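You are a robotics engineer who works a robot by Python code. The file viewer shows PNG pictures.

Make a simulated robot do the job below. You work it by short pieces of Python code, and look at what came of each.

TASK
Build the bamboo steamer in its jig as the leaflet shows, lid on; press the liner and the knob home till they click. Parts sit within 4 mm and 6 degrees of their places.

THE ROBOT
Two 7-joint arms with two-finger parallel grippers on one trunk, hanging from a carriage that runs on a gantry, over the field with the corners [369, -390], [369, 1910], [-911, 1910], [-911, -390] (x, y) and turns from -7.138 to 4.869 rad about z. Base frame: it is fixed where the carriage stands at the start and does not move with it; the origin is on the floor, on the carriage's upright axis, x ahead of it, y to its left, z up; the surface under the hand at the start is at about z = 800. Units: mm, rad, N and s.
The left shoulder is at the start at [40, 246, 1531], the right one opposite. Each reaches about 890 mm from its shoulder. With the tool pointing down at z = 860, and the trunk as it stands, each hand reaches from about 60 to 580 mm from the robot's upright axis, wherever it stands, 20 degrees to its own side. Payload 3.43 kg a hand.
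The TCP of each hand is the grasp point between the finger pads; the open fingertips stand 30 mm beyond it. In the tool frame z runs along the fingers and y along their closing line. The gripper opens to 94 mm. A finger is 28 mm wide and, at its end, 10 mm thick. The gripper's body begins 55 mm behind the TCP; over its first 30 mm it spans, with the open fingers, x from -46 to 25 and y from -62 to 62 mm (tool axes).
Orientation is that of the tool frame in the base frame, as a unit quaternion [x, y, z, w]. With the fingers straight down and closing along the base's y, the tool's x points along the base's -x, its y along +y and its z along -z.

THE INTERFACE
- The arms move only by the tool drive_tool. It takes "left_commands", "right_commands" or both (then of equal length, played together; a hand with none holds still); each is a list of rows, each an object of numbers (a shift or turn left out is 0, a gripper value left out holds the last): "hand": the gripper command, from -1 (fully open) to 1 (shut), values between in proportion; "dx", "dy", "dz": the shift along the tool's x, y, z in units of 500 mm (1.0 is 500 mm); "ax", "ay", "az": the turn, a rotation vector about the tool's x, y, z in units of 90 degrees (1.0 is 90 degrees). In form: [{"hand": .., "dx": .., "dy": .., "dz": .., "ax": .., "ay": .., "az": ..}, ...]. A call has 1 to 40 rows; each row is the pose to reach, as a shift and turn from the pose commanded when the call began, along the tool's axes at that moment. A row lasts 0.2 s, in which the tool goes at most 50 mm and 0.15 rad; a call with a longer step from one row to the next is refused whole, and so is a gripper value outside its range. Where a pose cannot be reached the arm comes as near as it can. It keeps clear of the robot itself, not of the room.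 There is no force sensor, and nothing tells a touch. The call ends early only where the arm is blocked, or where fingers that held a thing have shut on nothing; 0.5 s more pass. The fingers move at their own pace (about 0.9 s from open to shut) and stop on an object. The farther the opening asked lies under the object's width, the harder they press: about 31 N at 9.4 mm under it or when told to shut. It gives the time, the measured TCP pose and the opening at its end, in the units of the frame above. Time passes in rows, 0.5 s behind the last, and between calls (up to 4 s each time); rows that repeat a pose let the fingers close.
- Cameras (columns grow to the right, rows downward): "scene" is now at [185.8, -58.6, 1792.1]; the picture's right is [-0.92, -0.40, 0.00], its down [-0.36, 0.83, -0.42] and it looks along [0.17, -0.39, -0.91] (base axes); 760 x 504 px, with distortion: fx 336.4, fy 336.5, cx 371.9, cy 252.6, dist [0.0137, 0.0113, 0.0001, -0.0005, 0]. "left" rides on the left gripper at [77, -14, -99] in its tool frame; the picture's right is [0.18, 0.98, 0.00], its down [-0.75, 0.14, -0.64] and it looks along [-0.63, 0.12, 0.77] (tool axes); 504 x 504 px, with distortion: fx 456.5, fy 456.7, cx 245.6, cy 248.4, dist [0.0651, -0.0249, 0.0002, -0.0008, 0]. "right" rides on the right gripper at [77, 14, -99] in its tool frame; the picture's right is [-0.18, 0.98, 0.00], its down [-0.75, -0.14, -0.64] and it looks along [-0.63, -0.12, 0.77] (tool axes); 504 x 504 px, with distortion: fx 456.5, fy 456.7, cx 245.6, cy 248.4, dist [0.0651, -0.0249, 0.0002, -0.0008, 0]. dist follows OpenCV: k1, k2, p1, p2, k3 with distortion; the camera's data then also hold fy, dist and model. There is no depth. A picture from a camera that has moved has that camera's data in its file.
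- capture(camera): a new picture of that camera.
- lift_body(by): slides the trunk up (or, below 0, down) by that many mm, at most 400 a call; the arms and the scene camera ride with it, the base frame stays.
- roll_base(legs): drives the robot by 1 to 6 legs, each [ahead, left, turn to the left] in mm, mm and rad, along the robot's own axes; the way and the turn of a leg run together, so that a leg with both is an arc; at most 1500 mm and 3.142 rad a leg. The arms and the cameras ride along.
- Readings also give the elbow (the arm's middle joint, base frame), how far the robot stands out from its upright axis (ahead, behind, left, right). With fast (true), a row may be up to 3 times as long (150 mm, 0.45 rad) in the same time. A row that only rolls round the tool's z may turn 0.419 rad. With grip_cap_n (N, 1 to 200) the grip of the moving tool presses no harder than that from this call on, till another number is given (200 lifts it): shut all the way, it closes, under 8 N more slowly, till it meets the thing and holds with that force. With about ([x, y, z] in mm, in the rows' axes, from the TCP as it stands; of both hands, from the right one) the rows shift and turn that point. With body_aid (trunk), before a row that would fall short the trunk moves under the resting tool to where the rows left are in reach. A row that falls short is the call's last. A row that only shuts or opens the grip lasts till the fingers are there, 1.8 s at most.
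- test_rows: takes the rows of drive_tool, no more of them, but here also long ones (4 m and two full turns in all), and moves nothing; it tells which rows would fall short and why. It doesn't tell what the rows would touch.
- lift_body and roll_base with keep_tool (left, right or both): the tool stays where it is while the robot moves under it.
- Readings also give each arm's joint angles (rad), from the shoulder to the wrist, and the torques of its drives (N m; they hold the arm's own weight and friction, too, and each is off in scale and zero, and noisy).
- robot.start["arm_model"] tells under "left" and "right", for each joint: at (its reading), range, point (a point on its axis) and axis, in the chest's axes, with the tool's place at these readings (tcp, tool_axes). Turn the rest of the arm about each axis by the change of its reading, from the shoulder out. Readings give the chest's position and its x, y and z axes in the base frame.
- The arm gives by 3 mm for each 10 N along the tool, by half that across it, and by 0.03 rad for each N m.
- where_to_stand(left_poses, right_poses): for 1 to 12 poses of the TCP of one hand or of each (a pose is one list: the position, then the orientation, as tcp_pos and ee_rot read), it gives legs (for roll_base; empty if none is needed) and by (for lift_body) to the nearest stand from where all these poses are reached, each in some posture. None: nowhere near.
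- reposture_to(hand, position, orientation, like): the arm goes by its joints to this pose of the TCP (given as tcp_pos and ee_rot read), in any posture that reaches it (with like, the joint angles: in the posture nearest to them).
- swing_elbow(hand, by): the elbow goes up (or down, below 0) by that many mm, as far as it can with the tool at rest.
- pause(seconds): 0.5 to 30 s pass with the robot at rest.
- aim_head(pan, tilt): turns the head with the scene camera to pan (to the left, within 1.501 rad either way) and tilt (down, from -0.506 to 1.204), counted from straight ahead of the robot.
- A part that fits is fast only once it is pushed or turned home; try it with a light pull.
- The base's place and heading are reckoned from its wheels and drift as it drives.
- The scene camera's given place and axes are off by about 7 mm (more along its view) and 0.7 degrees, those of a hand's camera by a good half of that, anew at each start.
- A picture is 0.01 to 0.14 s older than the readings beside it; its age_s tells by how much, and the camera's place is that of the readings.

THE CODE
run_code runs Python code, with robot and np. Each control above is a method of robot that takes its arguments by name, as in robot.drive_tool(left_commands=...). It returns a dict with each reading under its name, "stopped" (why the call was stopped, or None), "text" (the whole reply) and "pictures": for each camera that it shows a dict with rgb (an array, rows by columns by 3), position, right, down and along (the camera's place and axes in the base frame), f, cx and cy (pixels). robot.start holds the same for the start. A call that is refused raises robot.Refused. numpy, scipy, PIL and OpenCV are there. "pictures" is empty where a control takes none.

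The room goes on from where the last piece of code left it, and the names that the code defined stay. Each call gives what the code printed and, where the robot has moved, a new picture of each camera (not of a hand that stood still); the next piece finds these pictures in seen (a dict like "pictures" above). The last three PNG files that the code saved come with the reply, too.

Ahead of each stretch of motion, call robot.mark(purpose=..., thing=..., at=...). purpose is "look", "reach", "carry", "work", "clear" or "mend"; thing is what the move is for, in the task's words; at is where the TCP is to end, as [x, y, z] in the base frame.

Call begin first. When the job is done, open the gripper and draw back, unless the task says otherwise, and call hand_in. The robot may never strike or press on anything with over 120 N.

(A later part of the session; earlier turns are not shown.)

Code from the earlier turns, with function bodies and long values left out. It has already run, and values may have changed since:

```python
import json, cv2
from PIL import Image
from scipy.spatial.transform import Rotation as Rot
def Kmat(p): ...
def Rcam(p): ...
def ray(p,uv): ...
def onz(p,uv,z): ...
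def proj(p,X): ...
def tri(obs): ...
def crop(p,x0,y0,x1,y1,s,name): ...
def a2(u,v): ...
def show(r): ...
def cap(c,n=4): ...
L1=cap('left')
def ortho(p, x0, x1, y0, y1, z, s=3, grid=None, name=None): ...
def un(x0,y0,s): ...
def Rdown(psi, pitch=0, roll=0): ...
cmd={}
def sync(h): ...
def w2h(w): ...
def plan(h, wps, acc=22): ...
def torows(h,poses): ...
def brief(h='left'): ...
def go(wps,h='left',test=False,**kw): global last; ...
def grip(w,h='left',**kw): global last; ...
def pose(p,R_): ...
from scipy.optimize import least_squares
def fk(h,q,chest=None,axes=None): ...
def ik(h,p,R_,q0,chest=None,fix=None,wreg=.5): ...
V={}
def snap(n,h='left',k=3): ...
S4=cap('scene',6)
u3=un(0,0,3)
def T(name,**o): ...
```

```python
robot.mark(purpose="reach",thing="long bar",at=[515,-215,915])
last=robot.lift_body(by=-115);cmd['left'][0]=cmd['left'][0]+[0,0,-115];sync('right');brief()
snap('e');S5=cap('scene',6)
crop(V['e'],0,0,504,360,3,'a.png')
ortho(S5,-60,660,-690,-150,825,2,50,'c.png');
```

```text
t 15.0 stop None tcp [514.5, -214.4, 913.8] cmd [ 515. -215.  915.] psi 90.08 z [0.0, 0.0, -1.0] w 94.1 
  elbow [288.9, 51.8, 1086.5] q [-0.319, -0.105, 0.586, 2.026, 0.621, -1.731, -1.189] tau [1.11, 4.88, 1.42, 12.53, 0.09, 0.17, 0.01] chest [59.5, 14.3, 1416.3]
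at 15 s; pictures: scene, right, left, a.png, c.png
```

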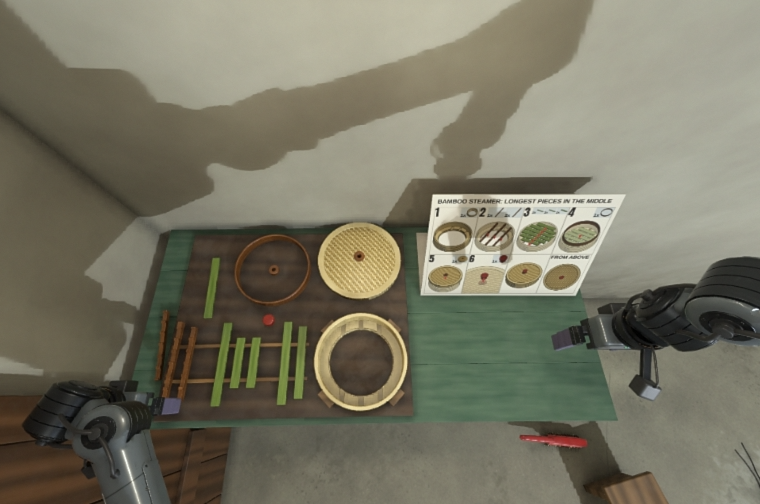

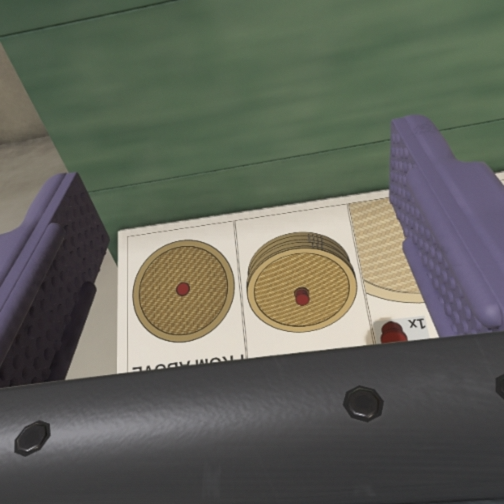

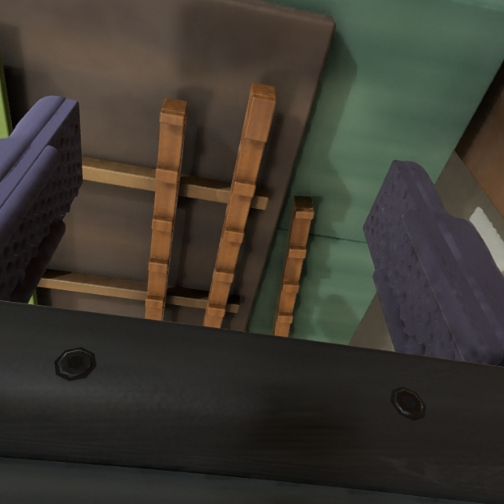

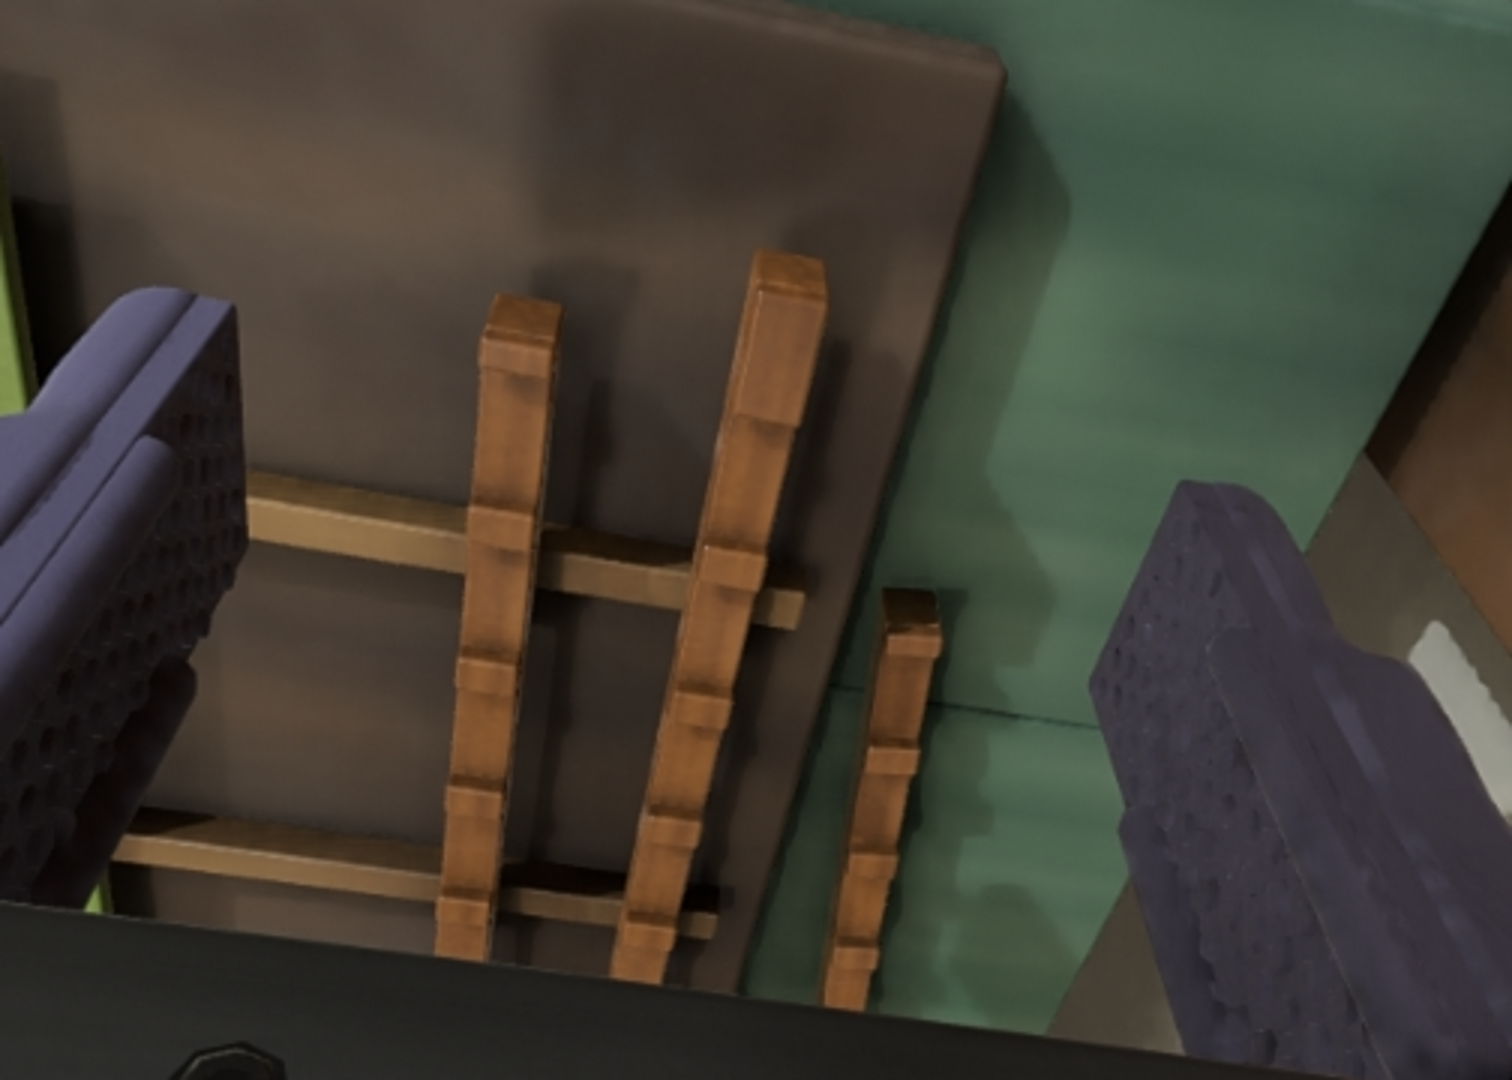

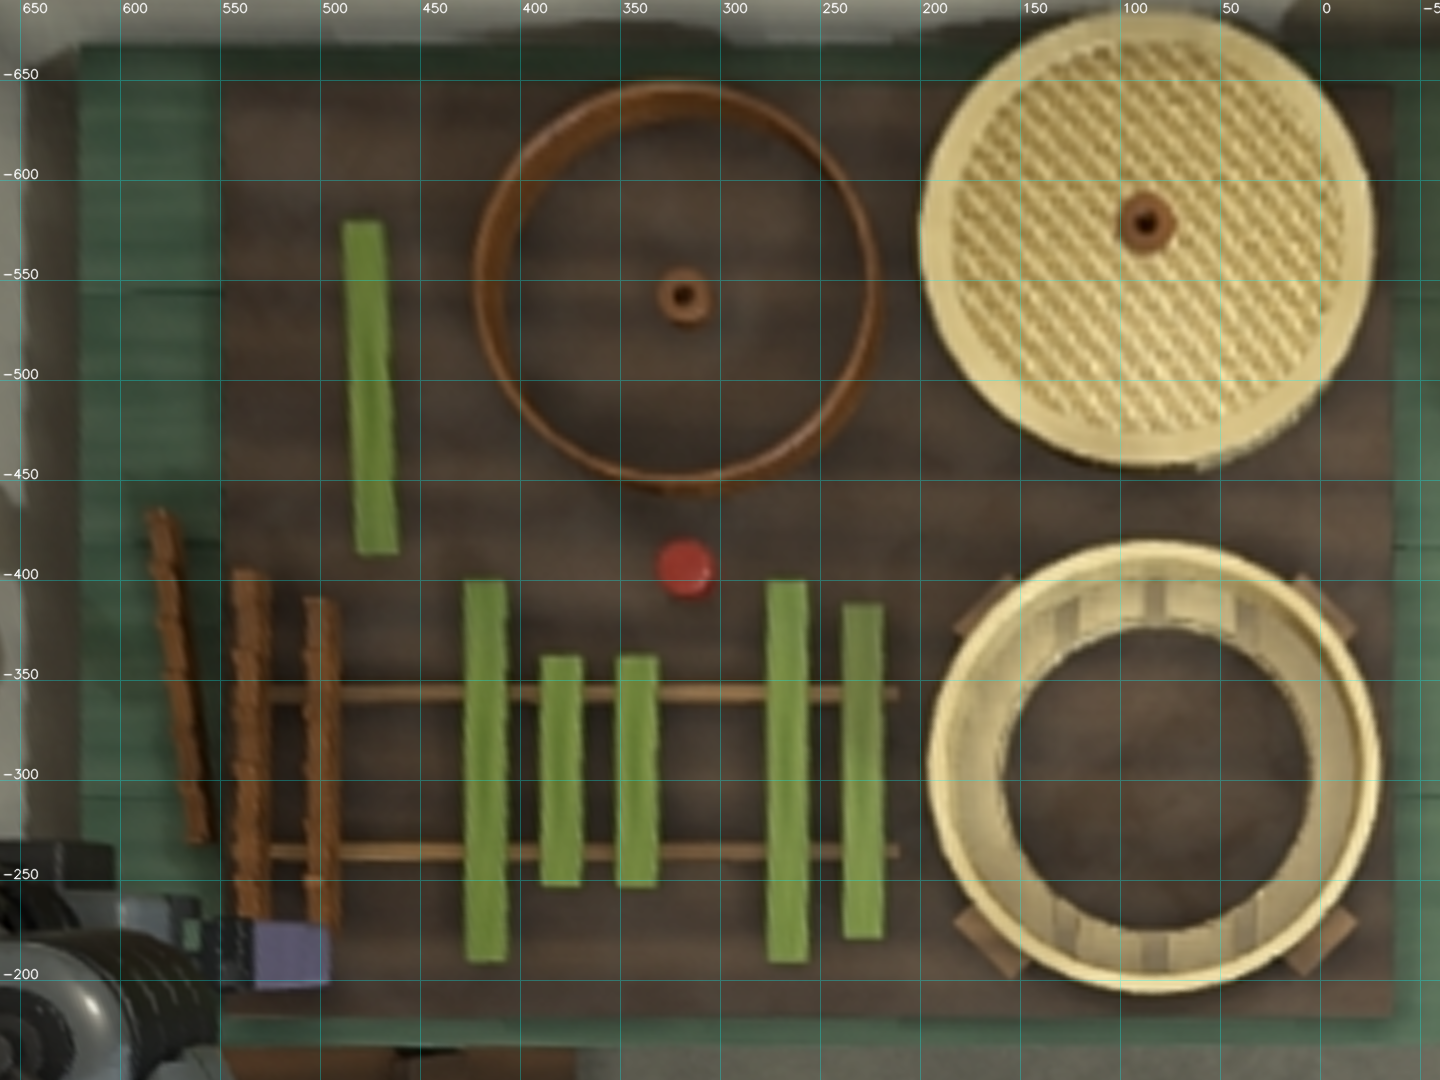

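```python
crop(V['c'],40,85,110,225,9,'a.png');crop(V['b'],350,150,420,290,9,'b.png')
a=Image.open('a.png');b=Image.open('b.png');c=Image.new('RGB',(1260,1260));c.paste(a,(0,0));c.paste(b,(630,0));c.save('a.png')
crop(S5,190,300,320,415,11,'b.png')
for n,p in V.items(): print(n,p['position'],p['rot'].inv().apply(p['position']-p['tcp']), np.round(p['cmd'][1].inv().as_matrix()@Rcam(p),4).T.tolist())
```

```text
a [  65.6 -333.2 1138. ] [ 77.5 -15.2 -99.5] [[0.1787, 0.9839, 0.0015], [-0.7531, 0.1377, -0.6434], [-0.6333, 0.1139, 0.7655]]
b [  80.8 -145.1 1127.3] [ 76.4 -13.3 -98.8] [[0.1867, 0.9824, -0.0006], [-0.7525, 0.1427, -0.643], [-0.6316, 0.1205, 0.7659]]
c [ 335.5 -137.2 1130. ] [ 76.8 -14.8 -98.7] [[0.1852, 0.9827, 0.0028], [-0.7522, 0.1435, -0.6431], [-0.6324, 0.117, 0.7657]]
d [ 500.9 -137.4 1128.5] [ 77.2 -14.4 -99.1] [[0.1852, 0.9827, 0.0039], [-0.7522, 0.1442, -0.6429], [-0.6324, 0.1162, 0.7659]]
e [ 500.2 -138.  1014.5] [  76.4  -14.2 -100.7] [[0.1881, 0.9822, -0.0009], [-0.7516, 0.1434, -0.6438], [-0.6322, 0.1218, 0.7652]]
at 15 s; pictures: a.png, b.png
```

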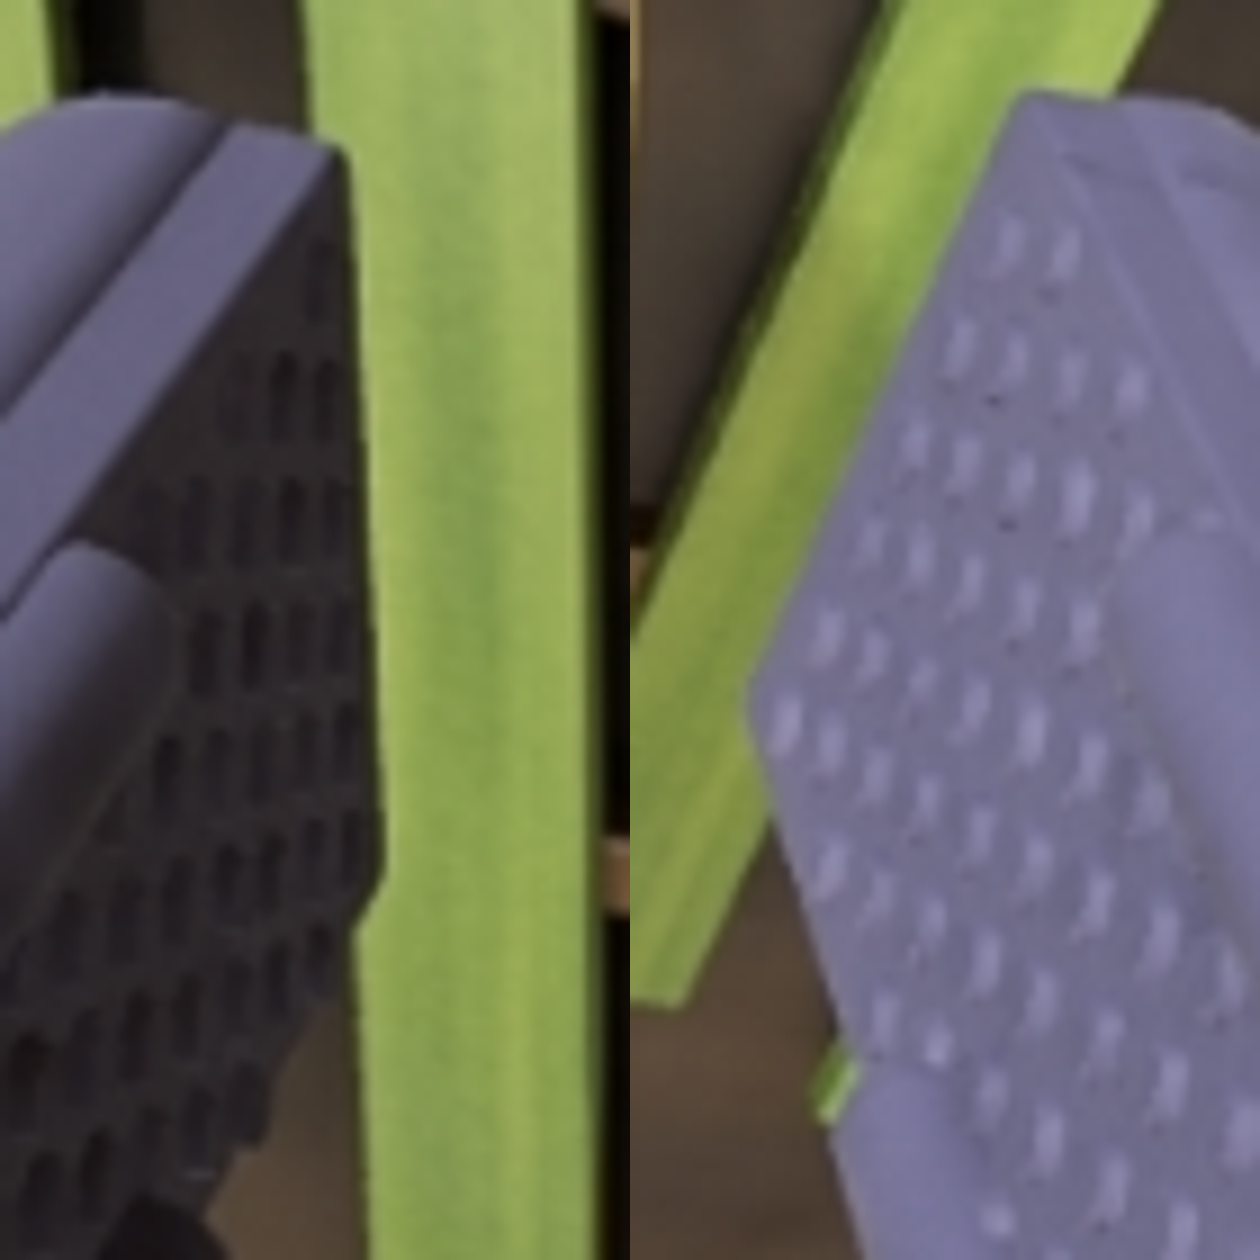

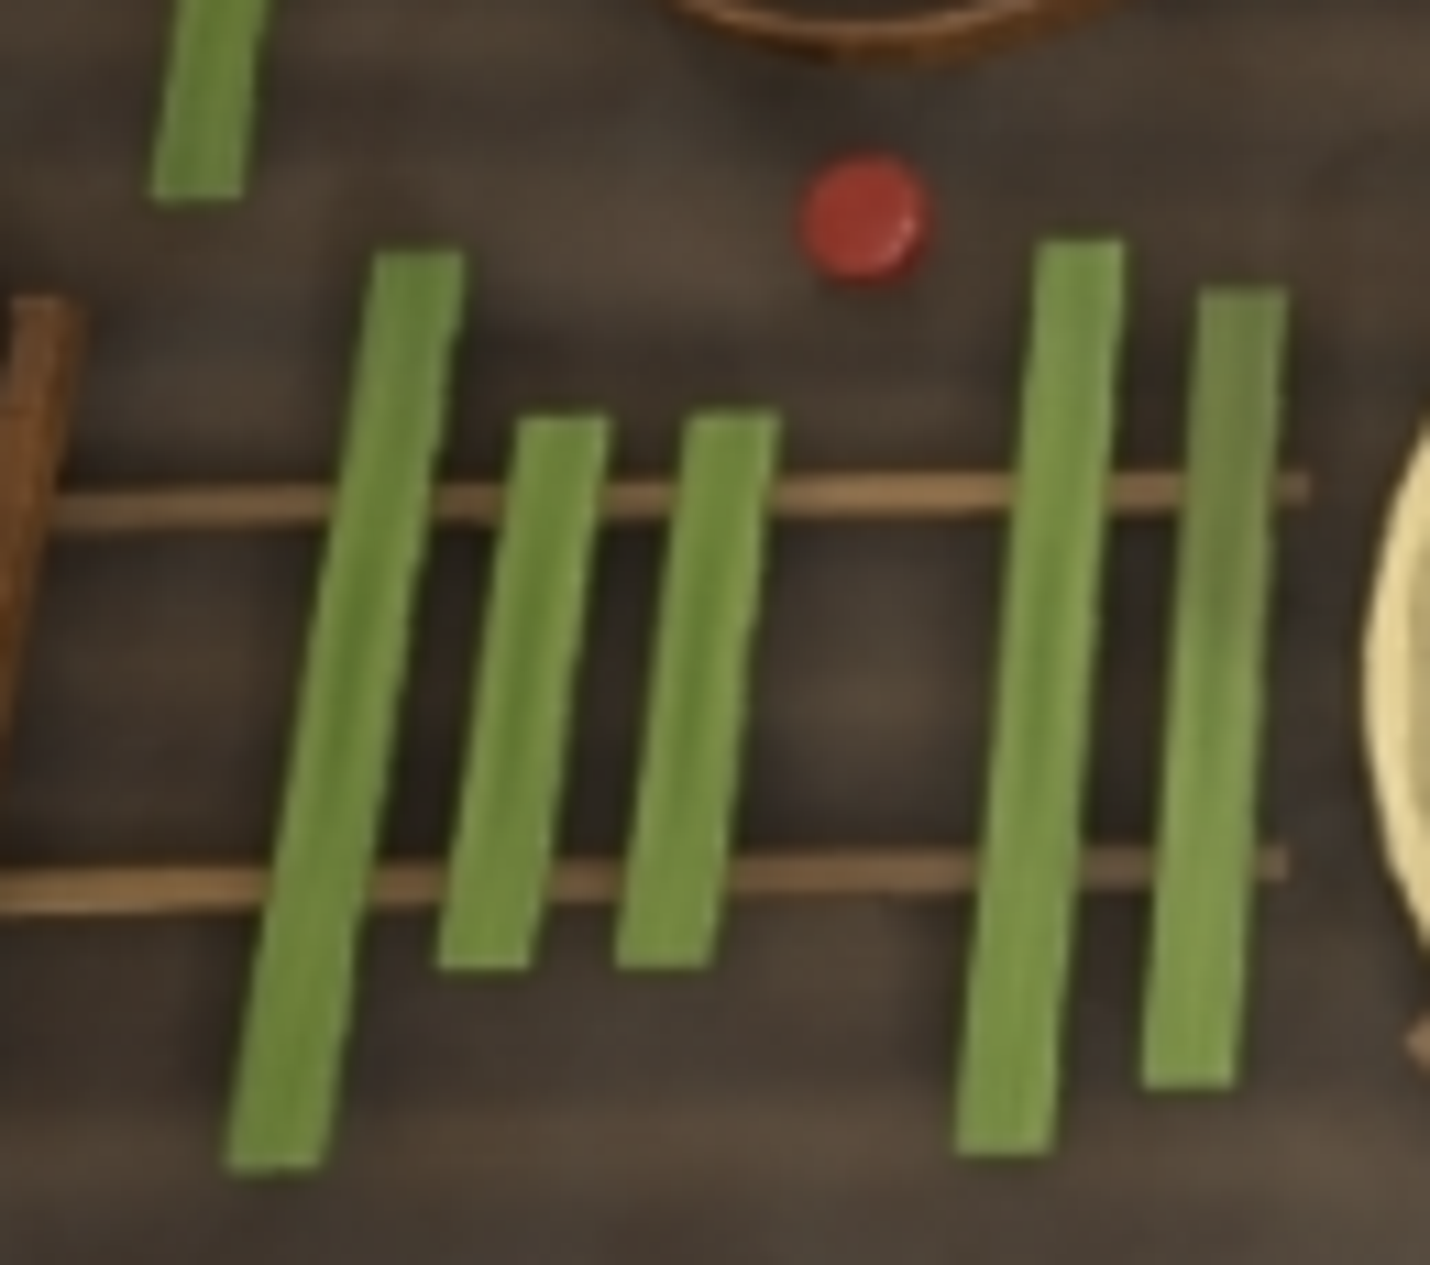

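```python
import copy
RC0=Rot.from_matrix(np.array([[0.185,0.9827,0],[-0.7527,0.1417,-0.6429],[-0.6318,0.1189,0.7660]]).T);PC0=np.array([76.9,-14.45,-99.3])
INT={k:V['a'][k] for k in('f','fy','cx','cy','dist')}
def pj(X,o,M,p=INT):
    c=(np.atleast_2d(X)-o)@M;x=c[:,0]/c[:,2];y=c[:,1]/c[:,2];r2=x*x+y*y
    k1,k2,p1,p2,k3=p['dist'];f=1+k1*r2+k2*r2*r2
    return np.c_[(x*f+2*p1*x*y+p2*(r2+2*x*x))*p['f']+p['cx'],(y*f+p1*(r2+2*y*y)+2*p2*x*y)*p['fy']+p['cy']]
def rv(v): return cv2.Rodrigues(np.array(v,float)*1e-3)[0]   # mrad
def toolpose(p):
    if 'tp' not in p:
        Ra=Rot.from_matrix(Rcam(p))*RC0.inv();pa=p['position']-Ra.apply(PC0)
        Rs=[Ra,p['rot'],p['cmd'][1]]
        p['tp']=((pa+p['tcp'])/2,Rot.concatenate(Rs).mean().as_matrix())
    return p['tp']
L1['tcp']=np.array([13.25,-517.3,1166.2]);L1['rot']=Rot.from_quat([.712,.702,0,.001]);L1['cmd']=[L1['tcp'],L1['rot'],94];L1['w']=94.1;V['L1']=L1
SC={'S4':S4,'S5':S5}
PAR={};PRI={}
def par(n,v,s=None):
    PAR[n]=np.atleast_1d(np.array(v,float))
    if s is not None: PRI[n]=(PAR[n].copy(),np.broadcast_to(np.array(s,float),PAR[n].shape).copy())
def campose(n,P):
    if n=='tool': return PC0+P['mount'][:3],rv(P['mount'][3:])@RC0.as_matrix(),INT
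    if n in SC:
        p=SC[n];d=P['smount']+P.get('v_'+n,0)
        return p['position']+d[:3],rv(d[3:])@Rcam(p),p
    t,M=toolpose(V[n]);d=P.get('v_'+n,np.zeros(6));M=rv(d[3:])@M
    return t+d[:3]+M@(PC0+P['mount'][:3]),M@rv(P['mount'][3:])@RC0.as_matrix(),INT
def cal(n,rgb=None):
    o,M,i=campose(n,PAR);p={k:i[k] for k in INT};p.update(position=o,right=M[:,0],down=M[:,1],along=M[:,2],rgb=rgb if rgb is not None else (SC.get(n) or V[n])['rgb']);return p
def addview(n): par('v_'+n,np.zeros(6),[.45]*3+[1.5]*3)
par('mount',np.zeros(6),[3,3,3,7,7,7]);par('smount',np.zeros(6),[7,7,10,12,12,12])
for n in list(V)+list(SC): addview(n)
OBS=[] # (view, fun(P)->Nx3, uv, normal or None, sigma, tag)
def resid(P,obs):
    C={};out=[]
    for n,f,uv,nr,s,tag in obs:
        if n not in C: C[n]=campose(n,P)
        e=pj(f(P),*C[n])-uv
        out.append((e.ravel() if nr is None else (e*nr).sum(1))/s)
    return out
SD={}
def solve(names=None,obs=None,verbose=True,pr=None):
    obs=OBS if obs is None else obs;names=list(PAR) if names is None else names
    ix=np.cumsum([0]+[len(PAR[n]) for n in names])
    def unp(x):
        P=dict(PAR);P.update({n:x[ix[i]:ix[i+1]] for i,n in enumerate(names)});return P
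    def f(x):
        P=unp(x);e=np.concatenate(resid(P,obs));e=np.sign(e)*np.sqrt(4*np.log1p(e*e/4))
        return np.concatenate([e]+[(P[n]-PRI[n][0])/PRI[n][1] for n in names if n in PRI])
    s=least_squares(f,np.concatenate([PAR[n] for n in names]),max_nfev=30,ftol=1e-5)
    PAR.update(unp(s.x));sd=np.sqrt(np.diag(np.linalg.pinv(s.jac.T@s.jac)))
    for i,n in enumerate(names):
        SD[n]=sd[ix[i]:ix[i+1]]
        if verbose and (pr is None or n in pr): print(n,np.round(PAR[n],2).tolist(),'+-',SD[n])
    if verbose:
        print('cost',round(s.cost,1),len(s.fun),[(o[0],o[5],round(float(np.sqrt(np.mean(e**2))*o[4]),1)) for o,e in zip(obs,resid(PAR,obs)) if np.sqrt(np.mean(e**2))*o[4]>.7])
def loc(fr,x,y,z):
    a=np.radians(fr[2]);x,y,z=np.broadcast_arrays(x,y,z)
    return np.c_[fr[0]+x*np.cos(a)-y*np.sin(a),fr[1]+x*np.sin(a)+y*np.cos(a),z]
par('rack',[350,-306,0],[.01,20,5]);par('sx',[-133,-95,-20,17,55,136,170],20);par('sL',[116,168,190],10);par('sw',20,1);par('sz',[825,816],20)
par('bz',[838,817],20);par('pitch',28,3);par('bL',[170,196],10);par('bar3',[567,-355,6],20);par('slat6',[467,-502,2],20);par('fw',14,2)
CL=[1,2,0,0,2]
def sc(i,sx,sy):
    if i==5: return lambda P:loc(P['slat6'],sx*P['sw']/2,sy*P['sL'][1]/2,P['sz'][1])
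    return lambda P:loc(P['rack'],P['sx'][i]+sx*P['sw']/2,sy*P['sL'][CL[i]]/2,P['sz'][0])
def pt(n,f,uv,tag,s=.5): OBS.append((n,f,np.atleast_2d(uv),None,s,tag))
for n,i,sx,sy,uv in [('c',4,-1,-1,(774,790)),('c',4,1,-1,(837,799)),('c',4,-1,1,(963,110)),('c',4,1,1,(1054,127)),('c',3,-1,-1,(667,668)),('c',3,1,-1,(737,681)),('c',3,-1,1,(749,255)),('c',3,1,1,(834,268)),('c',2,-1,-1,(529,647)),('c',2,1,-1,(601,658)),('c',2,-1,1,(578,221)),('c',2,1,1,(666,235)),('c',1,-1,-1,(246,710)),('c',1,1,-1,(318,720)),
  ('b',0,1,-1,(1070,786)),('b',0,-1,1,(1255,190)),('b',0,1,1,(1341,205)),('b',1,-1,1,(1455,165)),('d',4,1,-1,(270,712)),('d',3,1,1,(53,103)),('c',5,-1,1,(944,837)),('c',5,1,1,(1005,843)),('d',5,-1,1,(415,757)),('d',5,1,1,(482,763))]:
    pt(n,sc(i,sx,sy),u3(*uv),'s%d %d %d'%(i,sx,sy))
u11=un(190,300,11)
for i,cs in {4:[(376,251),(465,250),(224,1169),(321,1167)],3:[(520,416),(610,414),(437,970),(530,969)],2:[(688,412),(779,411),(615,969),(711,968)],1:[(1038,240),(1125,239),(955,1156),(1053,1155)],0:[(1201,288),(1288,287),(1142,1089),(1234,1088)]}.items():
    for (sx,sy),uv in zip([(1,-1),(-1,-1),(1,1),(-1,1)],cs): pt('S5',sc(i,sx,sy),u11(*uv),'s%d'%i)
pt('S5',sc(5,1,1),u11(151,203),'s5');pt('S5',sc(5,-1,1),u11(242,199),'s5')
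o2=lambda u,v:proj(S5,[660-u/2,-690+v/2,825])[0]
pt('S5',sc(5,0,-1),o2(363,221),'s5')
def tooth(b,k):
    def f(P):
        y=(3-k)*P['pitch'] if k not in('n','f') else (1 if k=='n' else -1)*P['bL'][1 if b==6 else 0]/2
        return loc(P['bar3'],0,y,P['bz'][1]) if b==7 else loc(P['rack'],P['sx'][b],y,P['bz'][0])
    return f
for n,b,d in [('d',5,{1:(576,247),2:(562,368),3:(549,478),4:(537,579),5:(526,667),'f':(516.5,747),'n':(591,97)}),('e',5,{1:(500,529),2:(486,676),3:(474,803),4:(462,914),'n':(519,341)}),('c',5,{1:(1303,389),'f':(1082.5,834.5)}),
  ('d',6,{1:(735,279),2:(714,400),3:(694,504),4:(673,601),5:(656,688),'n':(777,62),'f':(635,801)}),('e',6,{1:(733,568),2:(702,711),3:(673,832),4:(649,935),'n':(793,296)}),('c',6,{1:(1450,414),2:(1387,520)}),
  ('d',7,{1:(856,468),2:(844,563),3:(832,648),4:(820,726),5:(811,795),'f':(802,863),'n':(871,353)}),('e',7,{1:(892,761),2:(873,867),3:(855,959),'n':(914,630)}),('c',7,{1:(1461,573),2:(1420,658)})]:
    for k,uv in d.items(): pt(n,tooth(b,k),u3(*uv),'b%d %s'%(b,k))
uL=un(40,85,9);uR=lambda u,v:un(350,150,9)(u-630,v)
for sx,sy,uv in [(1,-1,uL(347,143)),(-1,-1,uL(387,880)),(1,1,uR(1018,87)),(-1,1,uR(742,708))]:
    pt('tool',(lambda sx,sy:lambda P:np.array([[sx*P['fw'][0],sy*47.05,30]]))(sx,sy),uv,'fing',1.5)
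par('lid',[71,-570,853],20)
pt('a',lambda P:P['lid'],un(50,70,5)(750,864),'lid');pt('L1',lambda P:P['lid'],un(160,0,4)(566,286),'lid');pt('S5',lambda P:P['lid'],o2(1147,223),'lid')
solve();solve(verbose=False);print();solve()
```

```text
mount [-3.64, 4.66, 2.52, 7.28, 3.37, -4.94] +- [0.5 0.5 0.7 2.3 2.9 1.8]
smount [-6.38, -2.15, 3.94, -1.06, 4.2, -0.13] +- [4.5 4.8 3.1 5.5 5.4 2.9]
v_a [0.04, 0.01, -0.01, 0.02, -0.08, 0.07] +- [0.4 0.4 0.4 1.5 1.4 1.5]
v_b [-0.03, -0.08, 0.02, -0.02, 0.02, -0.85] +- [0.4 0.4 0.4 1.4 1.4 1.4]
v_c [-0.06, 0.32, -0.17, 0.89, 0.01, -0.27] +- [0.3 0.3 0.4 1.2 1.2 1.1]
v_d [0.04, -0.11, 0.14, -0.73, 0.61, 0.56] +- [0.4 0.4 0.4 1.3 1.3 1.1]
v_e [-0.01, -0.14, 0.02, -0.02, -0.05, 0.56] +- [0.4 0.4 0.4 1.4 1.4 1.2]
v_L1 [0.03, 0.02, -0.0, 0.09, -0.09, 0.03] +- [0.4 0.4 0.4 1.5 1.4 1.5]
v_S4 [-0.0, -0.0, 0.0, 0.0, 0.0, 0.0] +- [0.5 0.5 0.5 1.5 1.5 1.5]
v_S5 [-0.03, -0.01, 0.01, -0.02, 0.07, -0.0] +- [0.4 0.4 0.4 1.5 1.5 1.5]
rack [350.0, -308.17, 0.07] +- [0.  0.7 0.1]
sx [-130.76, -92.45, -16.53, 21.49, 59.46, 139.52, 174.45] +- [0.7 0.7 0.6 0.6 0.6 0.5 0.5]
sL [116.62, 168.05, 191.4] +- [0.4 0.6 0.5]
sw [19.6] +- [0.2]
sz [822.36, 812.39] +- [0.9 1.3]
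bz [834.38, 813.63] +- [0.9 1.2]
pitch [28.0] +- [0.1]
bL [170.93, 197.16] +- [0.6 0.7]
bar3 [571.35, -356.52, 7.23] +- [0.6 1.  0.2]
slat6 [472.26, -504.73, 2.55] +- [1.1 1.2 0.5]
fw [13.59] +- [0.3]
lid [75.21, -573.76, 847.83] +- [0.8 1.6 2.3]
cost 37.1 281 []

mount [-3.64, 4.66, 2.53, 7.28, 3.36, -4.94] +- [0.5 0.5 0.7 2.3 2.9 1.8]
smount [-6.38, -2.15, 3.94, -1.06, 4.2, -0.13] +- [4.5 4.8 3.1 5.5 5.4 2.9]
v_a [0.04, 0.01, -0.01, 0.02, -0.08, 0.07] +- [0.4 0.4 0.4 1.5 1.4 1.5]
v_b [-0.03, -0.08, 0.02, -0.02, 0.02, -0.85] +- [0.4 0.4 0.4 1.4 1.4 1.4]
v_c [-0.06, 0.32, -0.17, 0.89, 0.01, -0.27] +- [0.3 0.3 0.4 1.2 1.2 1.1]
v_d [0.04, -0.11, 0.14, -0.73, 0.61, 0.56] +- [0.4 0.4 0.4 1.3 1.3 1.1]
v_e [-0.01, -0.14, 0.02, -0.02, -0.05, 0.56] +- [0.4 0.4 0.4 1.4 1.4 1.2]
v_L1 [0.03, 0.02, -0.0, 0.09, -0.09, 0.03] +- [0.4 0.4 0.4 1.5 1.4 1.5]
v_S4 [-0.0, 0.0, 0.0, -0.0, -0.0, 0.0] +- [0.5 0.4 0.5 1.5 1.5 1.5]
v_S5 [-0.03, -0.01, 0.01, -0.02, 0.07, -0.0] +- [0.4 0.4 0.4 1.5 1.5 1.5]
rack [350.0, -308.18, 0.07] +- [0.  0.7 0.1]
sx [-130.76, -92.45, -16.53, 21.49, 59.46, 139.52, 174.45] +- [0.7 0.7 0.6 0.6 0.6 0.5 0.5]
sL [116.62, 168.05, 191.4] +- [0.4 0.6 0.5]
sw [19.6] +- [0.2]
sz [822.36, 812.39] +- [0.9 1.3]
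bz [834.38, 813.63] +- [0.9 1.2]
pitch [28.0] +- [0.1]
bL [170.93, 197.16] +- [0.6 0.7]
bar3 [571.35, -356.52, 7.23] +- [0.6 1.  0.2]
slat6 [472.26, -504.73, 2.55] +- [1.1 1.2 0.5]
fw [13.59] +- [0.3]
lid [75.21, -573.76, 847.83] +- [0.8 1.6 2.3]
cost 37.1 281 []
at 15 s; pictures: none, as the robot has not moved
```

```python
from scipy.ndimage import map_coordinates,gaussian_filter
def gmask(n):
    # True where the gripper hides the view
    if n in SC: return np.zeros(SC[n]['rgb'].shape[:2],bool)
    w=V[n]['w']/2;m=np.zeros((504,504),np.uint8);C=campose('tool',PAR)
    for s in(-1,1):
        Pn=np.array([[x,s*y,z] for x in(-15,15) for y,z in((w-1,31),(w+11,31),(w+22,-5),(w+25,-40),(w-3,-40),(w-3,10))])
        cv2.fillConvexPoly(m,cv2.convexHull(np.clip(pj(Pn,*C),-2000,2000).astype(np.int32)),1)
    cv2.fillConvexPoly(m,np.array([[0,298],[504,364],[504,504],[0,504]]),1)
    return cv2.dilate(m,np.ones((5,5)))>0
def edges(n,fun,ts,tag,rng=3,pol=0,thr=4,s=.7,chan=None,keep=None):
    # fun(P,t)->Nx3 ; returns an observation tuple
    ts=np.array(ts,float);C=campose(n,PAR);uv=pj(fun(PAR,ts),*C);tg=pj(fun(PAR,ts+1e-3),*C)-uv
    tg/=np.linalg.norm(tg,axis=1,keepdims=True);nr=np.c_[-tg[:,1],tg[:,0]]
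    im=(SC.get(n) or V[n])['rgb'].astype(float);H,W=im.shape[:2]
    dep=(fun(PAR,ts)-C[0])@C[1];ok=(dep[:,2]>0)&(np.hypot(dep[:,0],dep[:,1])<1.3*dep[:,2])&(uv[:,0]>rng+2)&(uv[:,0]<W-rng-3)&(uv[:,1]>rng+2)&(uv[:,1]<H-rng-3)
    ok[ok]&=~gmask(n)[uv[ok,1].astype(int),uv[ok,0].astype(int)]
    if keep is not None: ok&=keep(uv)
    if not ok.any(): return None
    ts,uv,nr,tg=ts[ok],uv[ok],nr[ok],tg[ok];d=np.arange(-rng-1,rng+1.01,.1)
    chs=[im@np.array(chan)] if chan is not None else [im@np.array([.3,.59,.11])]
    pr=0
    for k in(-1,0,1):
        q=uv[:,None]+nr[:,None]*d[None,:,None]+k*tg[:,None]
        pr=pr+map_coordinates(chs[0],[q[...,1],q[...,0]],order=3,mode='nearest')/3
    g=np.gradient(gaussian_filter(pr,(0,4),mode='nearest'),.1,axis=1);g=abs(g) if pol==0 else g*pol
    g=g[:,10:-10];d=d[10:-10];j=g.argmax(1);ok=(g.max(1)>thr)&(j>0)&(j<len(d)-1)
    if not ok.any(): return None
    t2=ts[ok]
    return (n,lambda P:fun(P,t2),(uv+nr*d[j][:,None])[ok],nr[ok],s,tag)
def circ(c,r,z):
    g=lambda P,a:a(P) if callable(a) else (P[a[0]][a[1]] if isinstance(a,tuple) else (P[a] if isinstance(a,str) else a))
    def f(P,t):
        C=g(P,c);R_=g(P,r);a=np.radians(t)
        return np.c_[C[0]+R_*np.cos(a),C[1]+R_*np.sin(a),np.zeros(len(a))+g(P,z)]
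    return f
def overlay(n,curves,name,box=None,s=3,obs=()):
    p=SC.get(n) or V[n];box=box or (0,0,504,360);x0,y0,x1,y1=box
    im=np.array(Image.fromarray(p['rgb'][y0:y1,x0:x1]).resize(((x1-x0)*s,(y1-y0)*s),Image.BICUBIC));C=campose(n,PAR)
    for c in curves:
        c=np.array(c,float)
        if len(c)<20:
            t=np.linspace(0,len(c)-1,(len(c)-1)*12+1);c=np.stack([np.interp(t,np.arange(len(c)),c[:,k]) for k in range(3)],1)
        dep=(c-C[0])@C[1];good=(dep[:,2]>0)&(np.hypot(dep[:,0],dep[:,1])<1.4*dep[:,2])
        uv=((pj(c,*C)-[x0,y0]+.5)*s-.5)*16
        for i in range(len(c)-1):
            if good[i] and good[i+1]: cv2.line(im,tuple(uv[i].astype(int).tolist()),tuple(uv[i+1].astype(int).tolist()),(255,0,255),1,cv2.LINE_AA,4)
    for o in obs:
        if o and o[0]==n:
            for q in (o[2]-[x0,y0]+.5)*s-.5: cv2.circle(im,(int(round(q[0])),int(round(q[1]))),2,(0,0,255),-1)
    Image.fromarray(im).save(name)
A360=np.linspace(0,360,181)
print(onz(cal('S5'),[o2(1155,767),o2(929,767),o2(1381,767),o2(1155,540),o2(1155,993)],860))
for z in(850,860,870): print(z,onz(cal('b'),[u3(560,874),u3(1051,460)],z),onz(cal('a'),[(265,45)],z))
crop(S5,305,305,420,420,11,'a.png');crop(V['b'],70,185,280,270,7,'b.png');crop(V['b'],90,0,300,85,7,'c.png')
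```

```text
[[  71.6 -305.9  860. ]
 [ 180.4 -305.9  860. ]
 [ -37.3 -305.9  860. ]
 [  71.6 -415.3  860. ]
 [  71.6 -197.   860. ]]
850 [[  86.5 -430.   850. ]
 [ 179.2 -279.4  850. ]] [  94.9 -415.9  850. ]
860 [[  86.4 -419.7  860. ]
 [ 175.7 -274.7  860. ]] [  94.  -413.2  860. ]
870 [[  86.4 -409.5  870. ]
 [ 172.3 -269.9  870. ]] [  93.2 -410.4  870. ]
at 15 s; pictures: a.png, b.png, c.png
```

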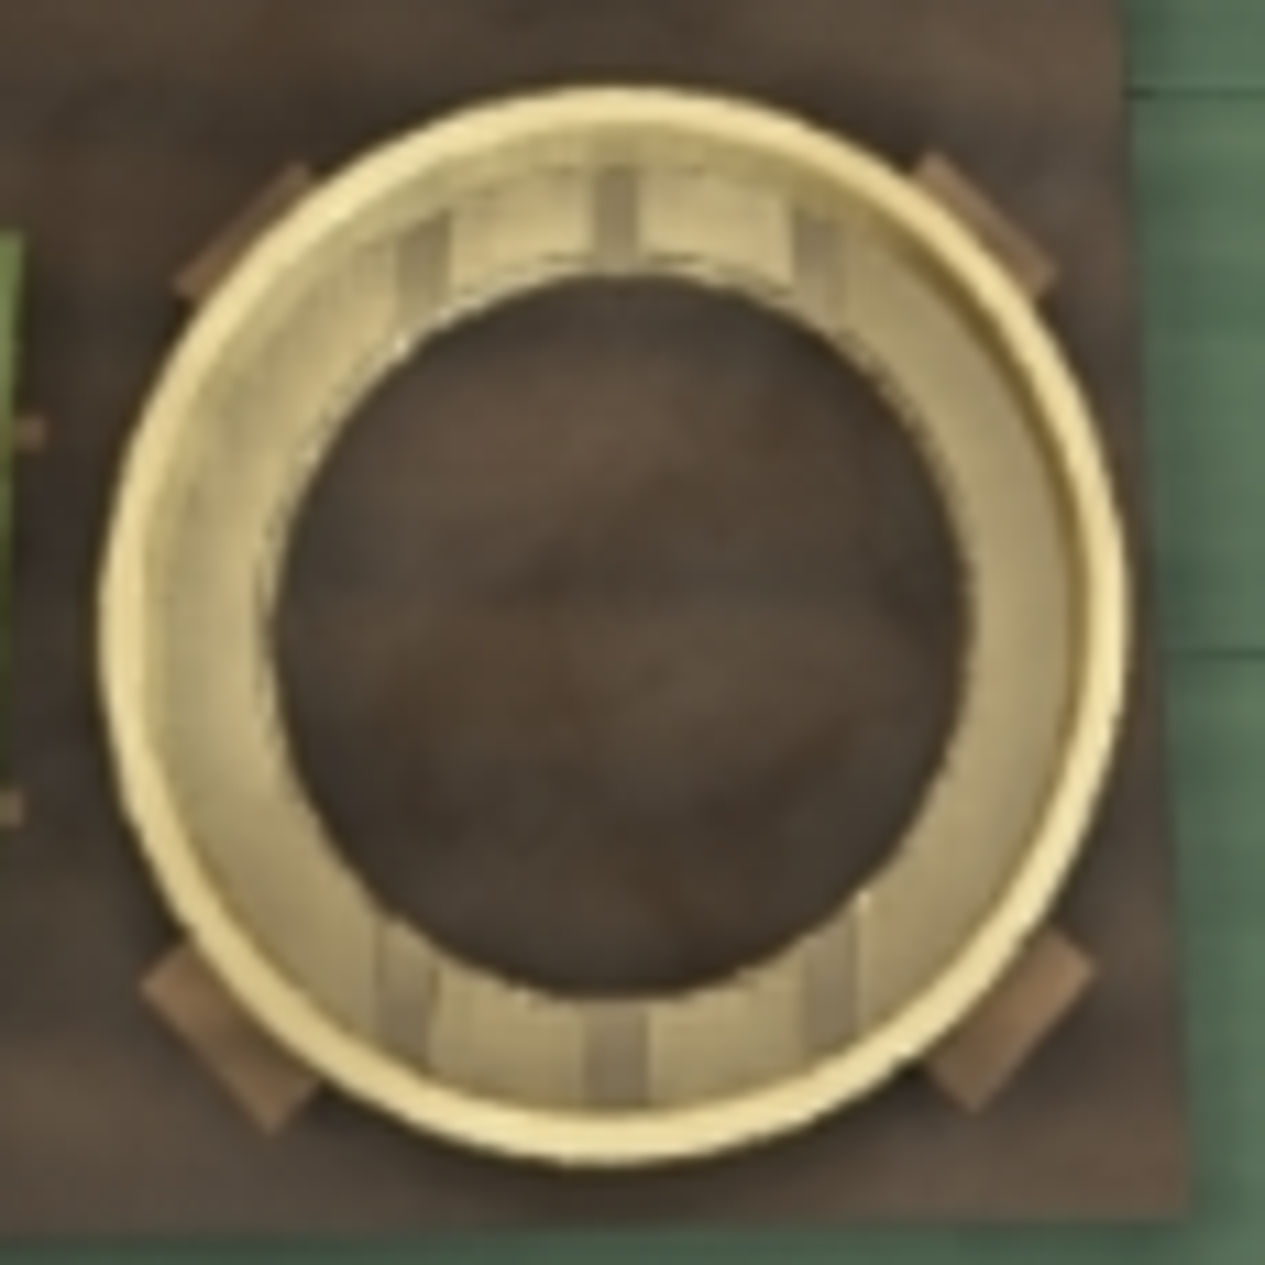

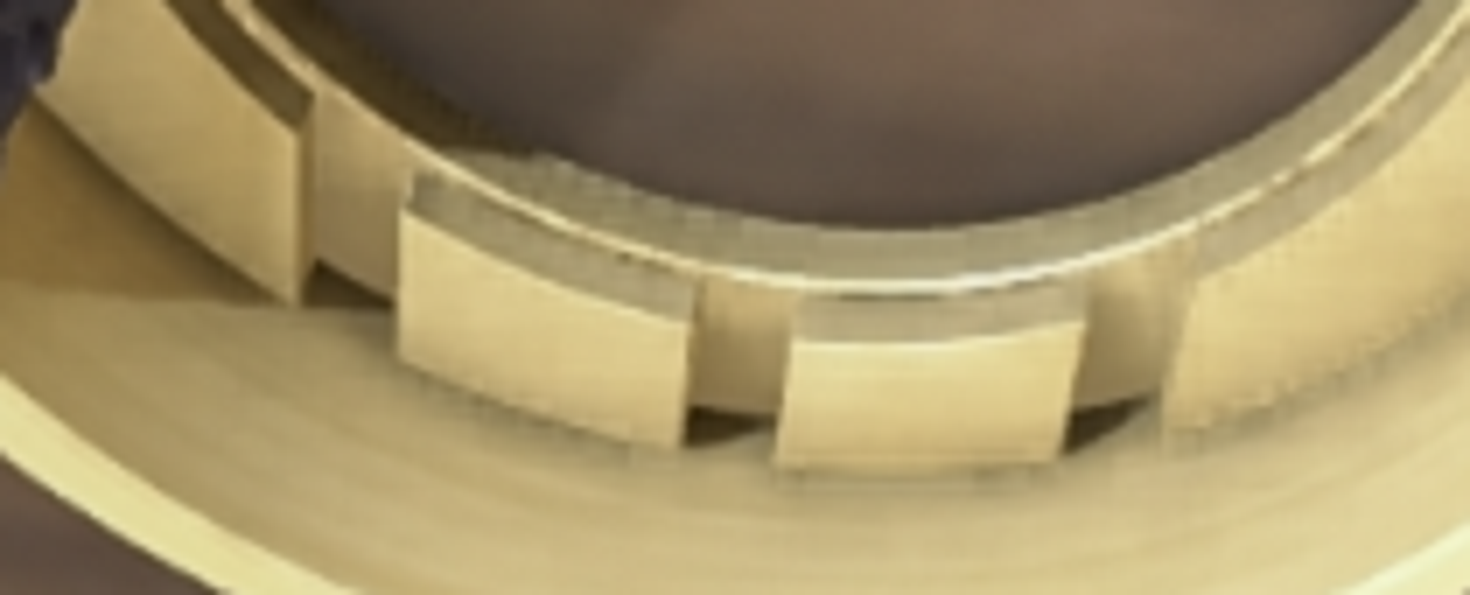

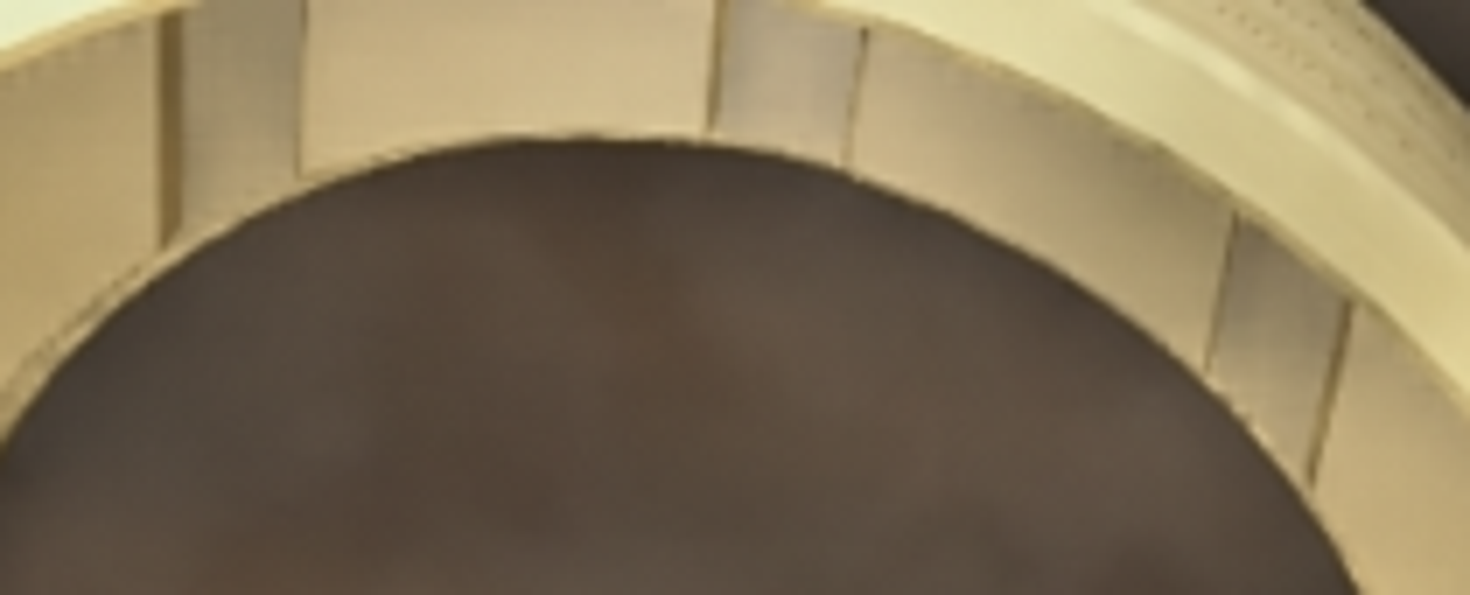

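```python
par('ring',[72,-306,0],10);par('rr',[108,100,78,77],4);par('rz',[865,826,808],10);par('notch',[45,6],4)
def nc(k,s,ri,sy):
    def f(P):
        x=k*P['notch'][0]+s*P['notch'][1]
        return loc(P['ring'],x,sy*np.sqrt(P['rr'][ri]**2-x*x),P['rz'][1])
    return f
ub=un(70,185,7);uc=un(90,0,7)
for k,s,ri,uv in[(-1,-1,2,(296,137)),(-1,-1,1,(294,305)),(-1,1,2,(403,207)),(-1,1,1,(399,357)),(0,-1,2,(688,324)),(0,-1,1,(680,448)),(0,1,2,(791,340)),(0,1,1,(778,464)),(1,-1,2,(1082,322)),(1,-1,1,(1058,458)),(1,1,2,(1190,279)),(1,1,1,(1163,433))]: pt('b',nc(k,s,ri,-1),ub(*uv),'n%d %d %d'%(k,s,ri))
for k,s,uv in[(-1,-1,(158,250)),(-1,1,(298,176)),(0,-1,(706,133)),(0,1,(848,168)),(1,-1,(1209,370)),(1,1,(1314,487))]: pt('b',nc(k,s,2,1),uc(*uv),'nn%d %d'%(k,s))
E={}
def ringedges(rng):
    E['bo']=edges('b',circ('ring',('rr',0),('rz',0)),np.arange(130,365,6),'out',rng,1)
    E['ao']=edges('a',circ('ring',('rr',0),('rz',0)),np.arange(200,340,4),'out',rng,1)
    E['So']=edges('S5',circ('ring',('rr',0),('rz',0)),np.arange(0,360,10),'out',min(rng,3),1)
    E['bi']=edges('b',circ('ring',('rr',3),('rz',2)),np.arange(235,370,8),'in',rng,-1)
allobs=lambda:OBS+[e for e in E.values() if e]
ringedges(6);solve(['ring','rr','rz','notch'],allobs())
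ringedges(3);solve(None,allobs(),pr=['mount','ring','rr','rz','notch','rack','sx','sz','bz','bL','sL','bar3','v_a','v_b'])
overlay('b',[circ('ring',('rr',0),('rz',0))(PAR,A360),circ('ring',('rr',1),('rz',0))(PAR,A360),circ('ring',('rr',1),('rz',1))(PAR,A360),circ('ring',('rr',2),('rz',1))(PAR,A360),circ('ring',('rr',3),('rz',2))(PAR,A360),circ('ring',('rr',2),PAR['rz'][1]-8)(PAR,A360)],'a.png',obs=E.values())
```

```text
ring [70.46, -306.67, -0.07] +- [0.1 0.3 0.1]
rr [107.71, 100.86, 81.34, 82.92] +- [0.3 0.4 0.2 0.7]
rz [868.62, 825.87, 802.68] +- [0.8 0.7 1.4]
notch [45.58, 5.96] +- [0.1 0.1]
cost 107.0 260 [('b', 'n1 1 2', 0.9), ('b', 'out', 7.0), ('b', 'in', 2.7)]
mount [-3.81, 4.64, 2.53, 7.16, 4.32, -4.95] +- [0.5 0.4 0.7 2.1 2.7 1.8]
v_a [0.05, 0.01, -0.01, 0.05, -0.11, 0.09] +- [0.4 0.4 0.4 1.5 1.4 1.5]
v_b [-0.11, -0.12, 0.08, -0.01, 0.15, -0.76] +- [0.4 0.4 0.4 1.4 1.4 1.4]
rack [350.0, -308.02, 0.06] +- [0.  0.7 0.1]
sx [-130.75, -92.35, -16.47, 21.53, 59.49, 139.53, 174.46] +- [0.6 0.6 0.6 0.5 0.5 0.5 0.5]
sL [116.51, 167.91, 191.22] +- [0.4 0.6 0.5]
sz [822.24, 811.98] +- [0.9 1.3]
bz [834.29, 813.5] +- [0.9 1.2]
bL [170.78, 197.0] +- [0.6 0.7]
bar3 [571.34, -356.36, 7.22] +- [0.6 1.  0.2]
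ring [70.57, -303.85, -0.05] +- [0.7 2.1 0.1]
rr [105.51, 99.08, 79.9, 81.99] +- [1.4 1.3 1.1 1.2]
rz [873.57, 830.91, 807.74] +- [3.3 3.9 4.3]
notch [44.78, 5.86] +- [0.6 0.1]
cost 75.5 351 [('b', 'n1 1 2', 0.9), ('b', 'out', 1.0), ('S5', 'out', 2.0), ('b', 'in', 1.4)]
at 15 s; pictures: a.png
```

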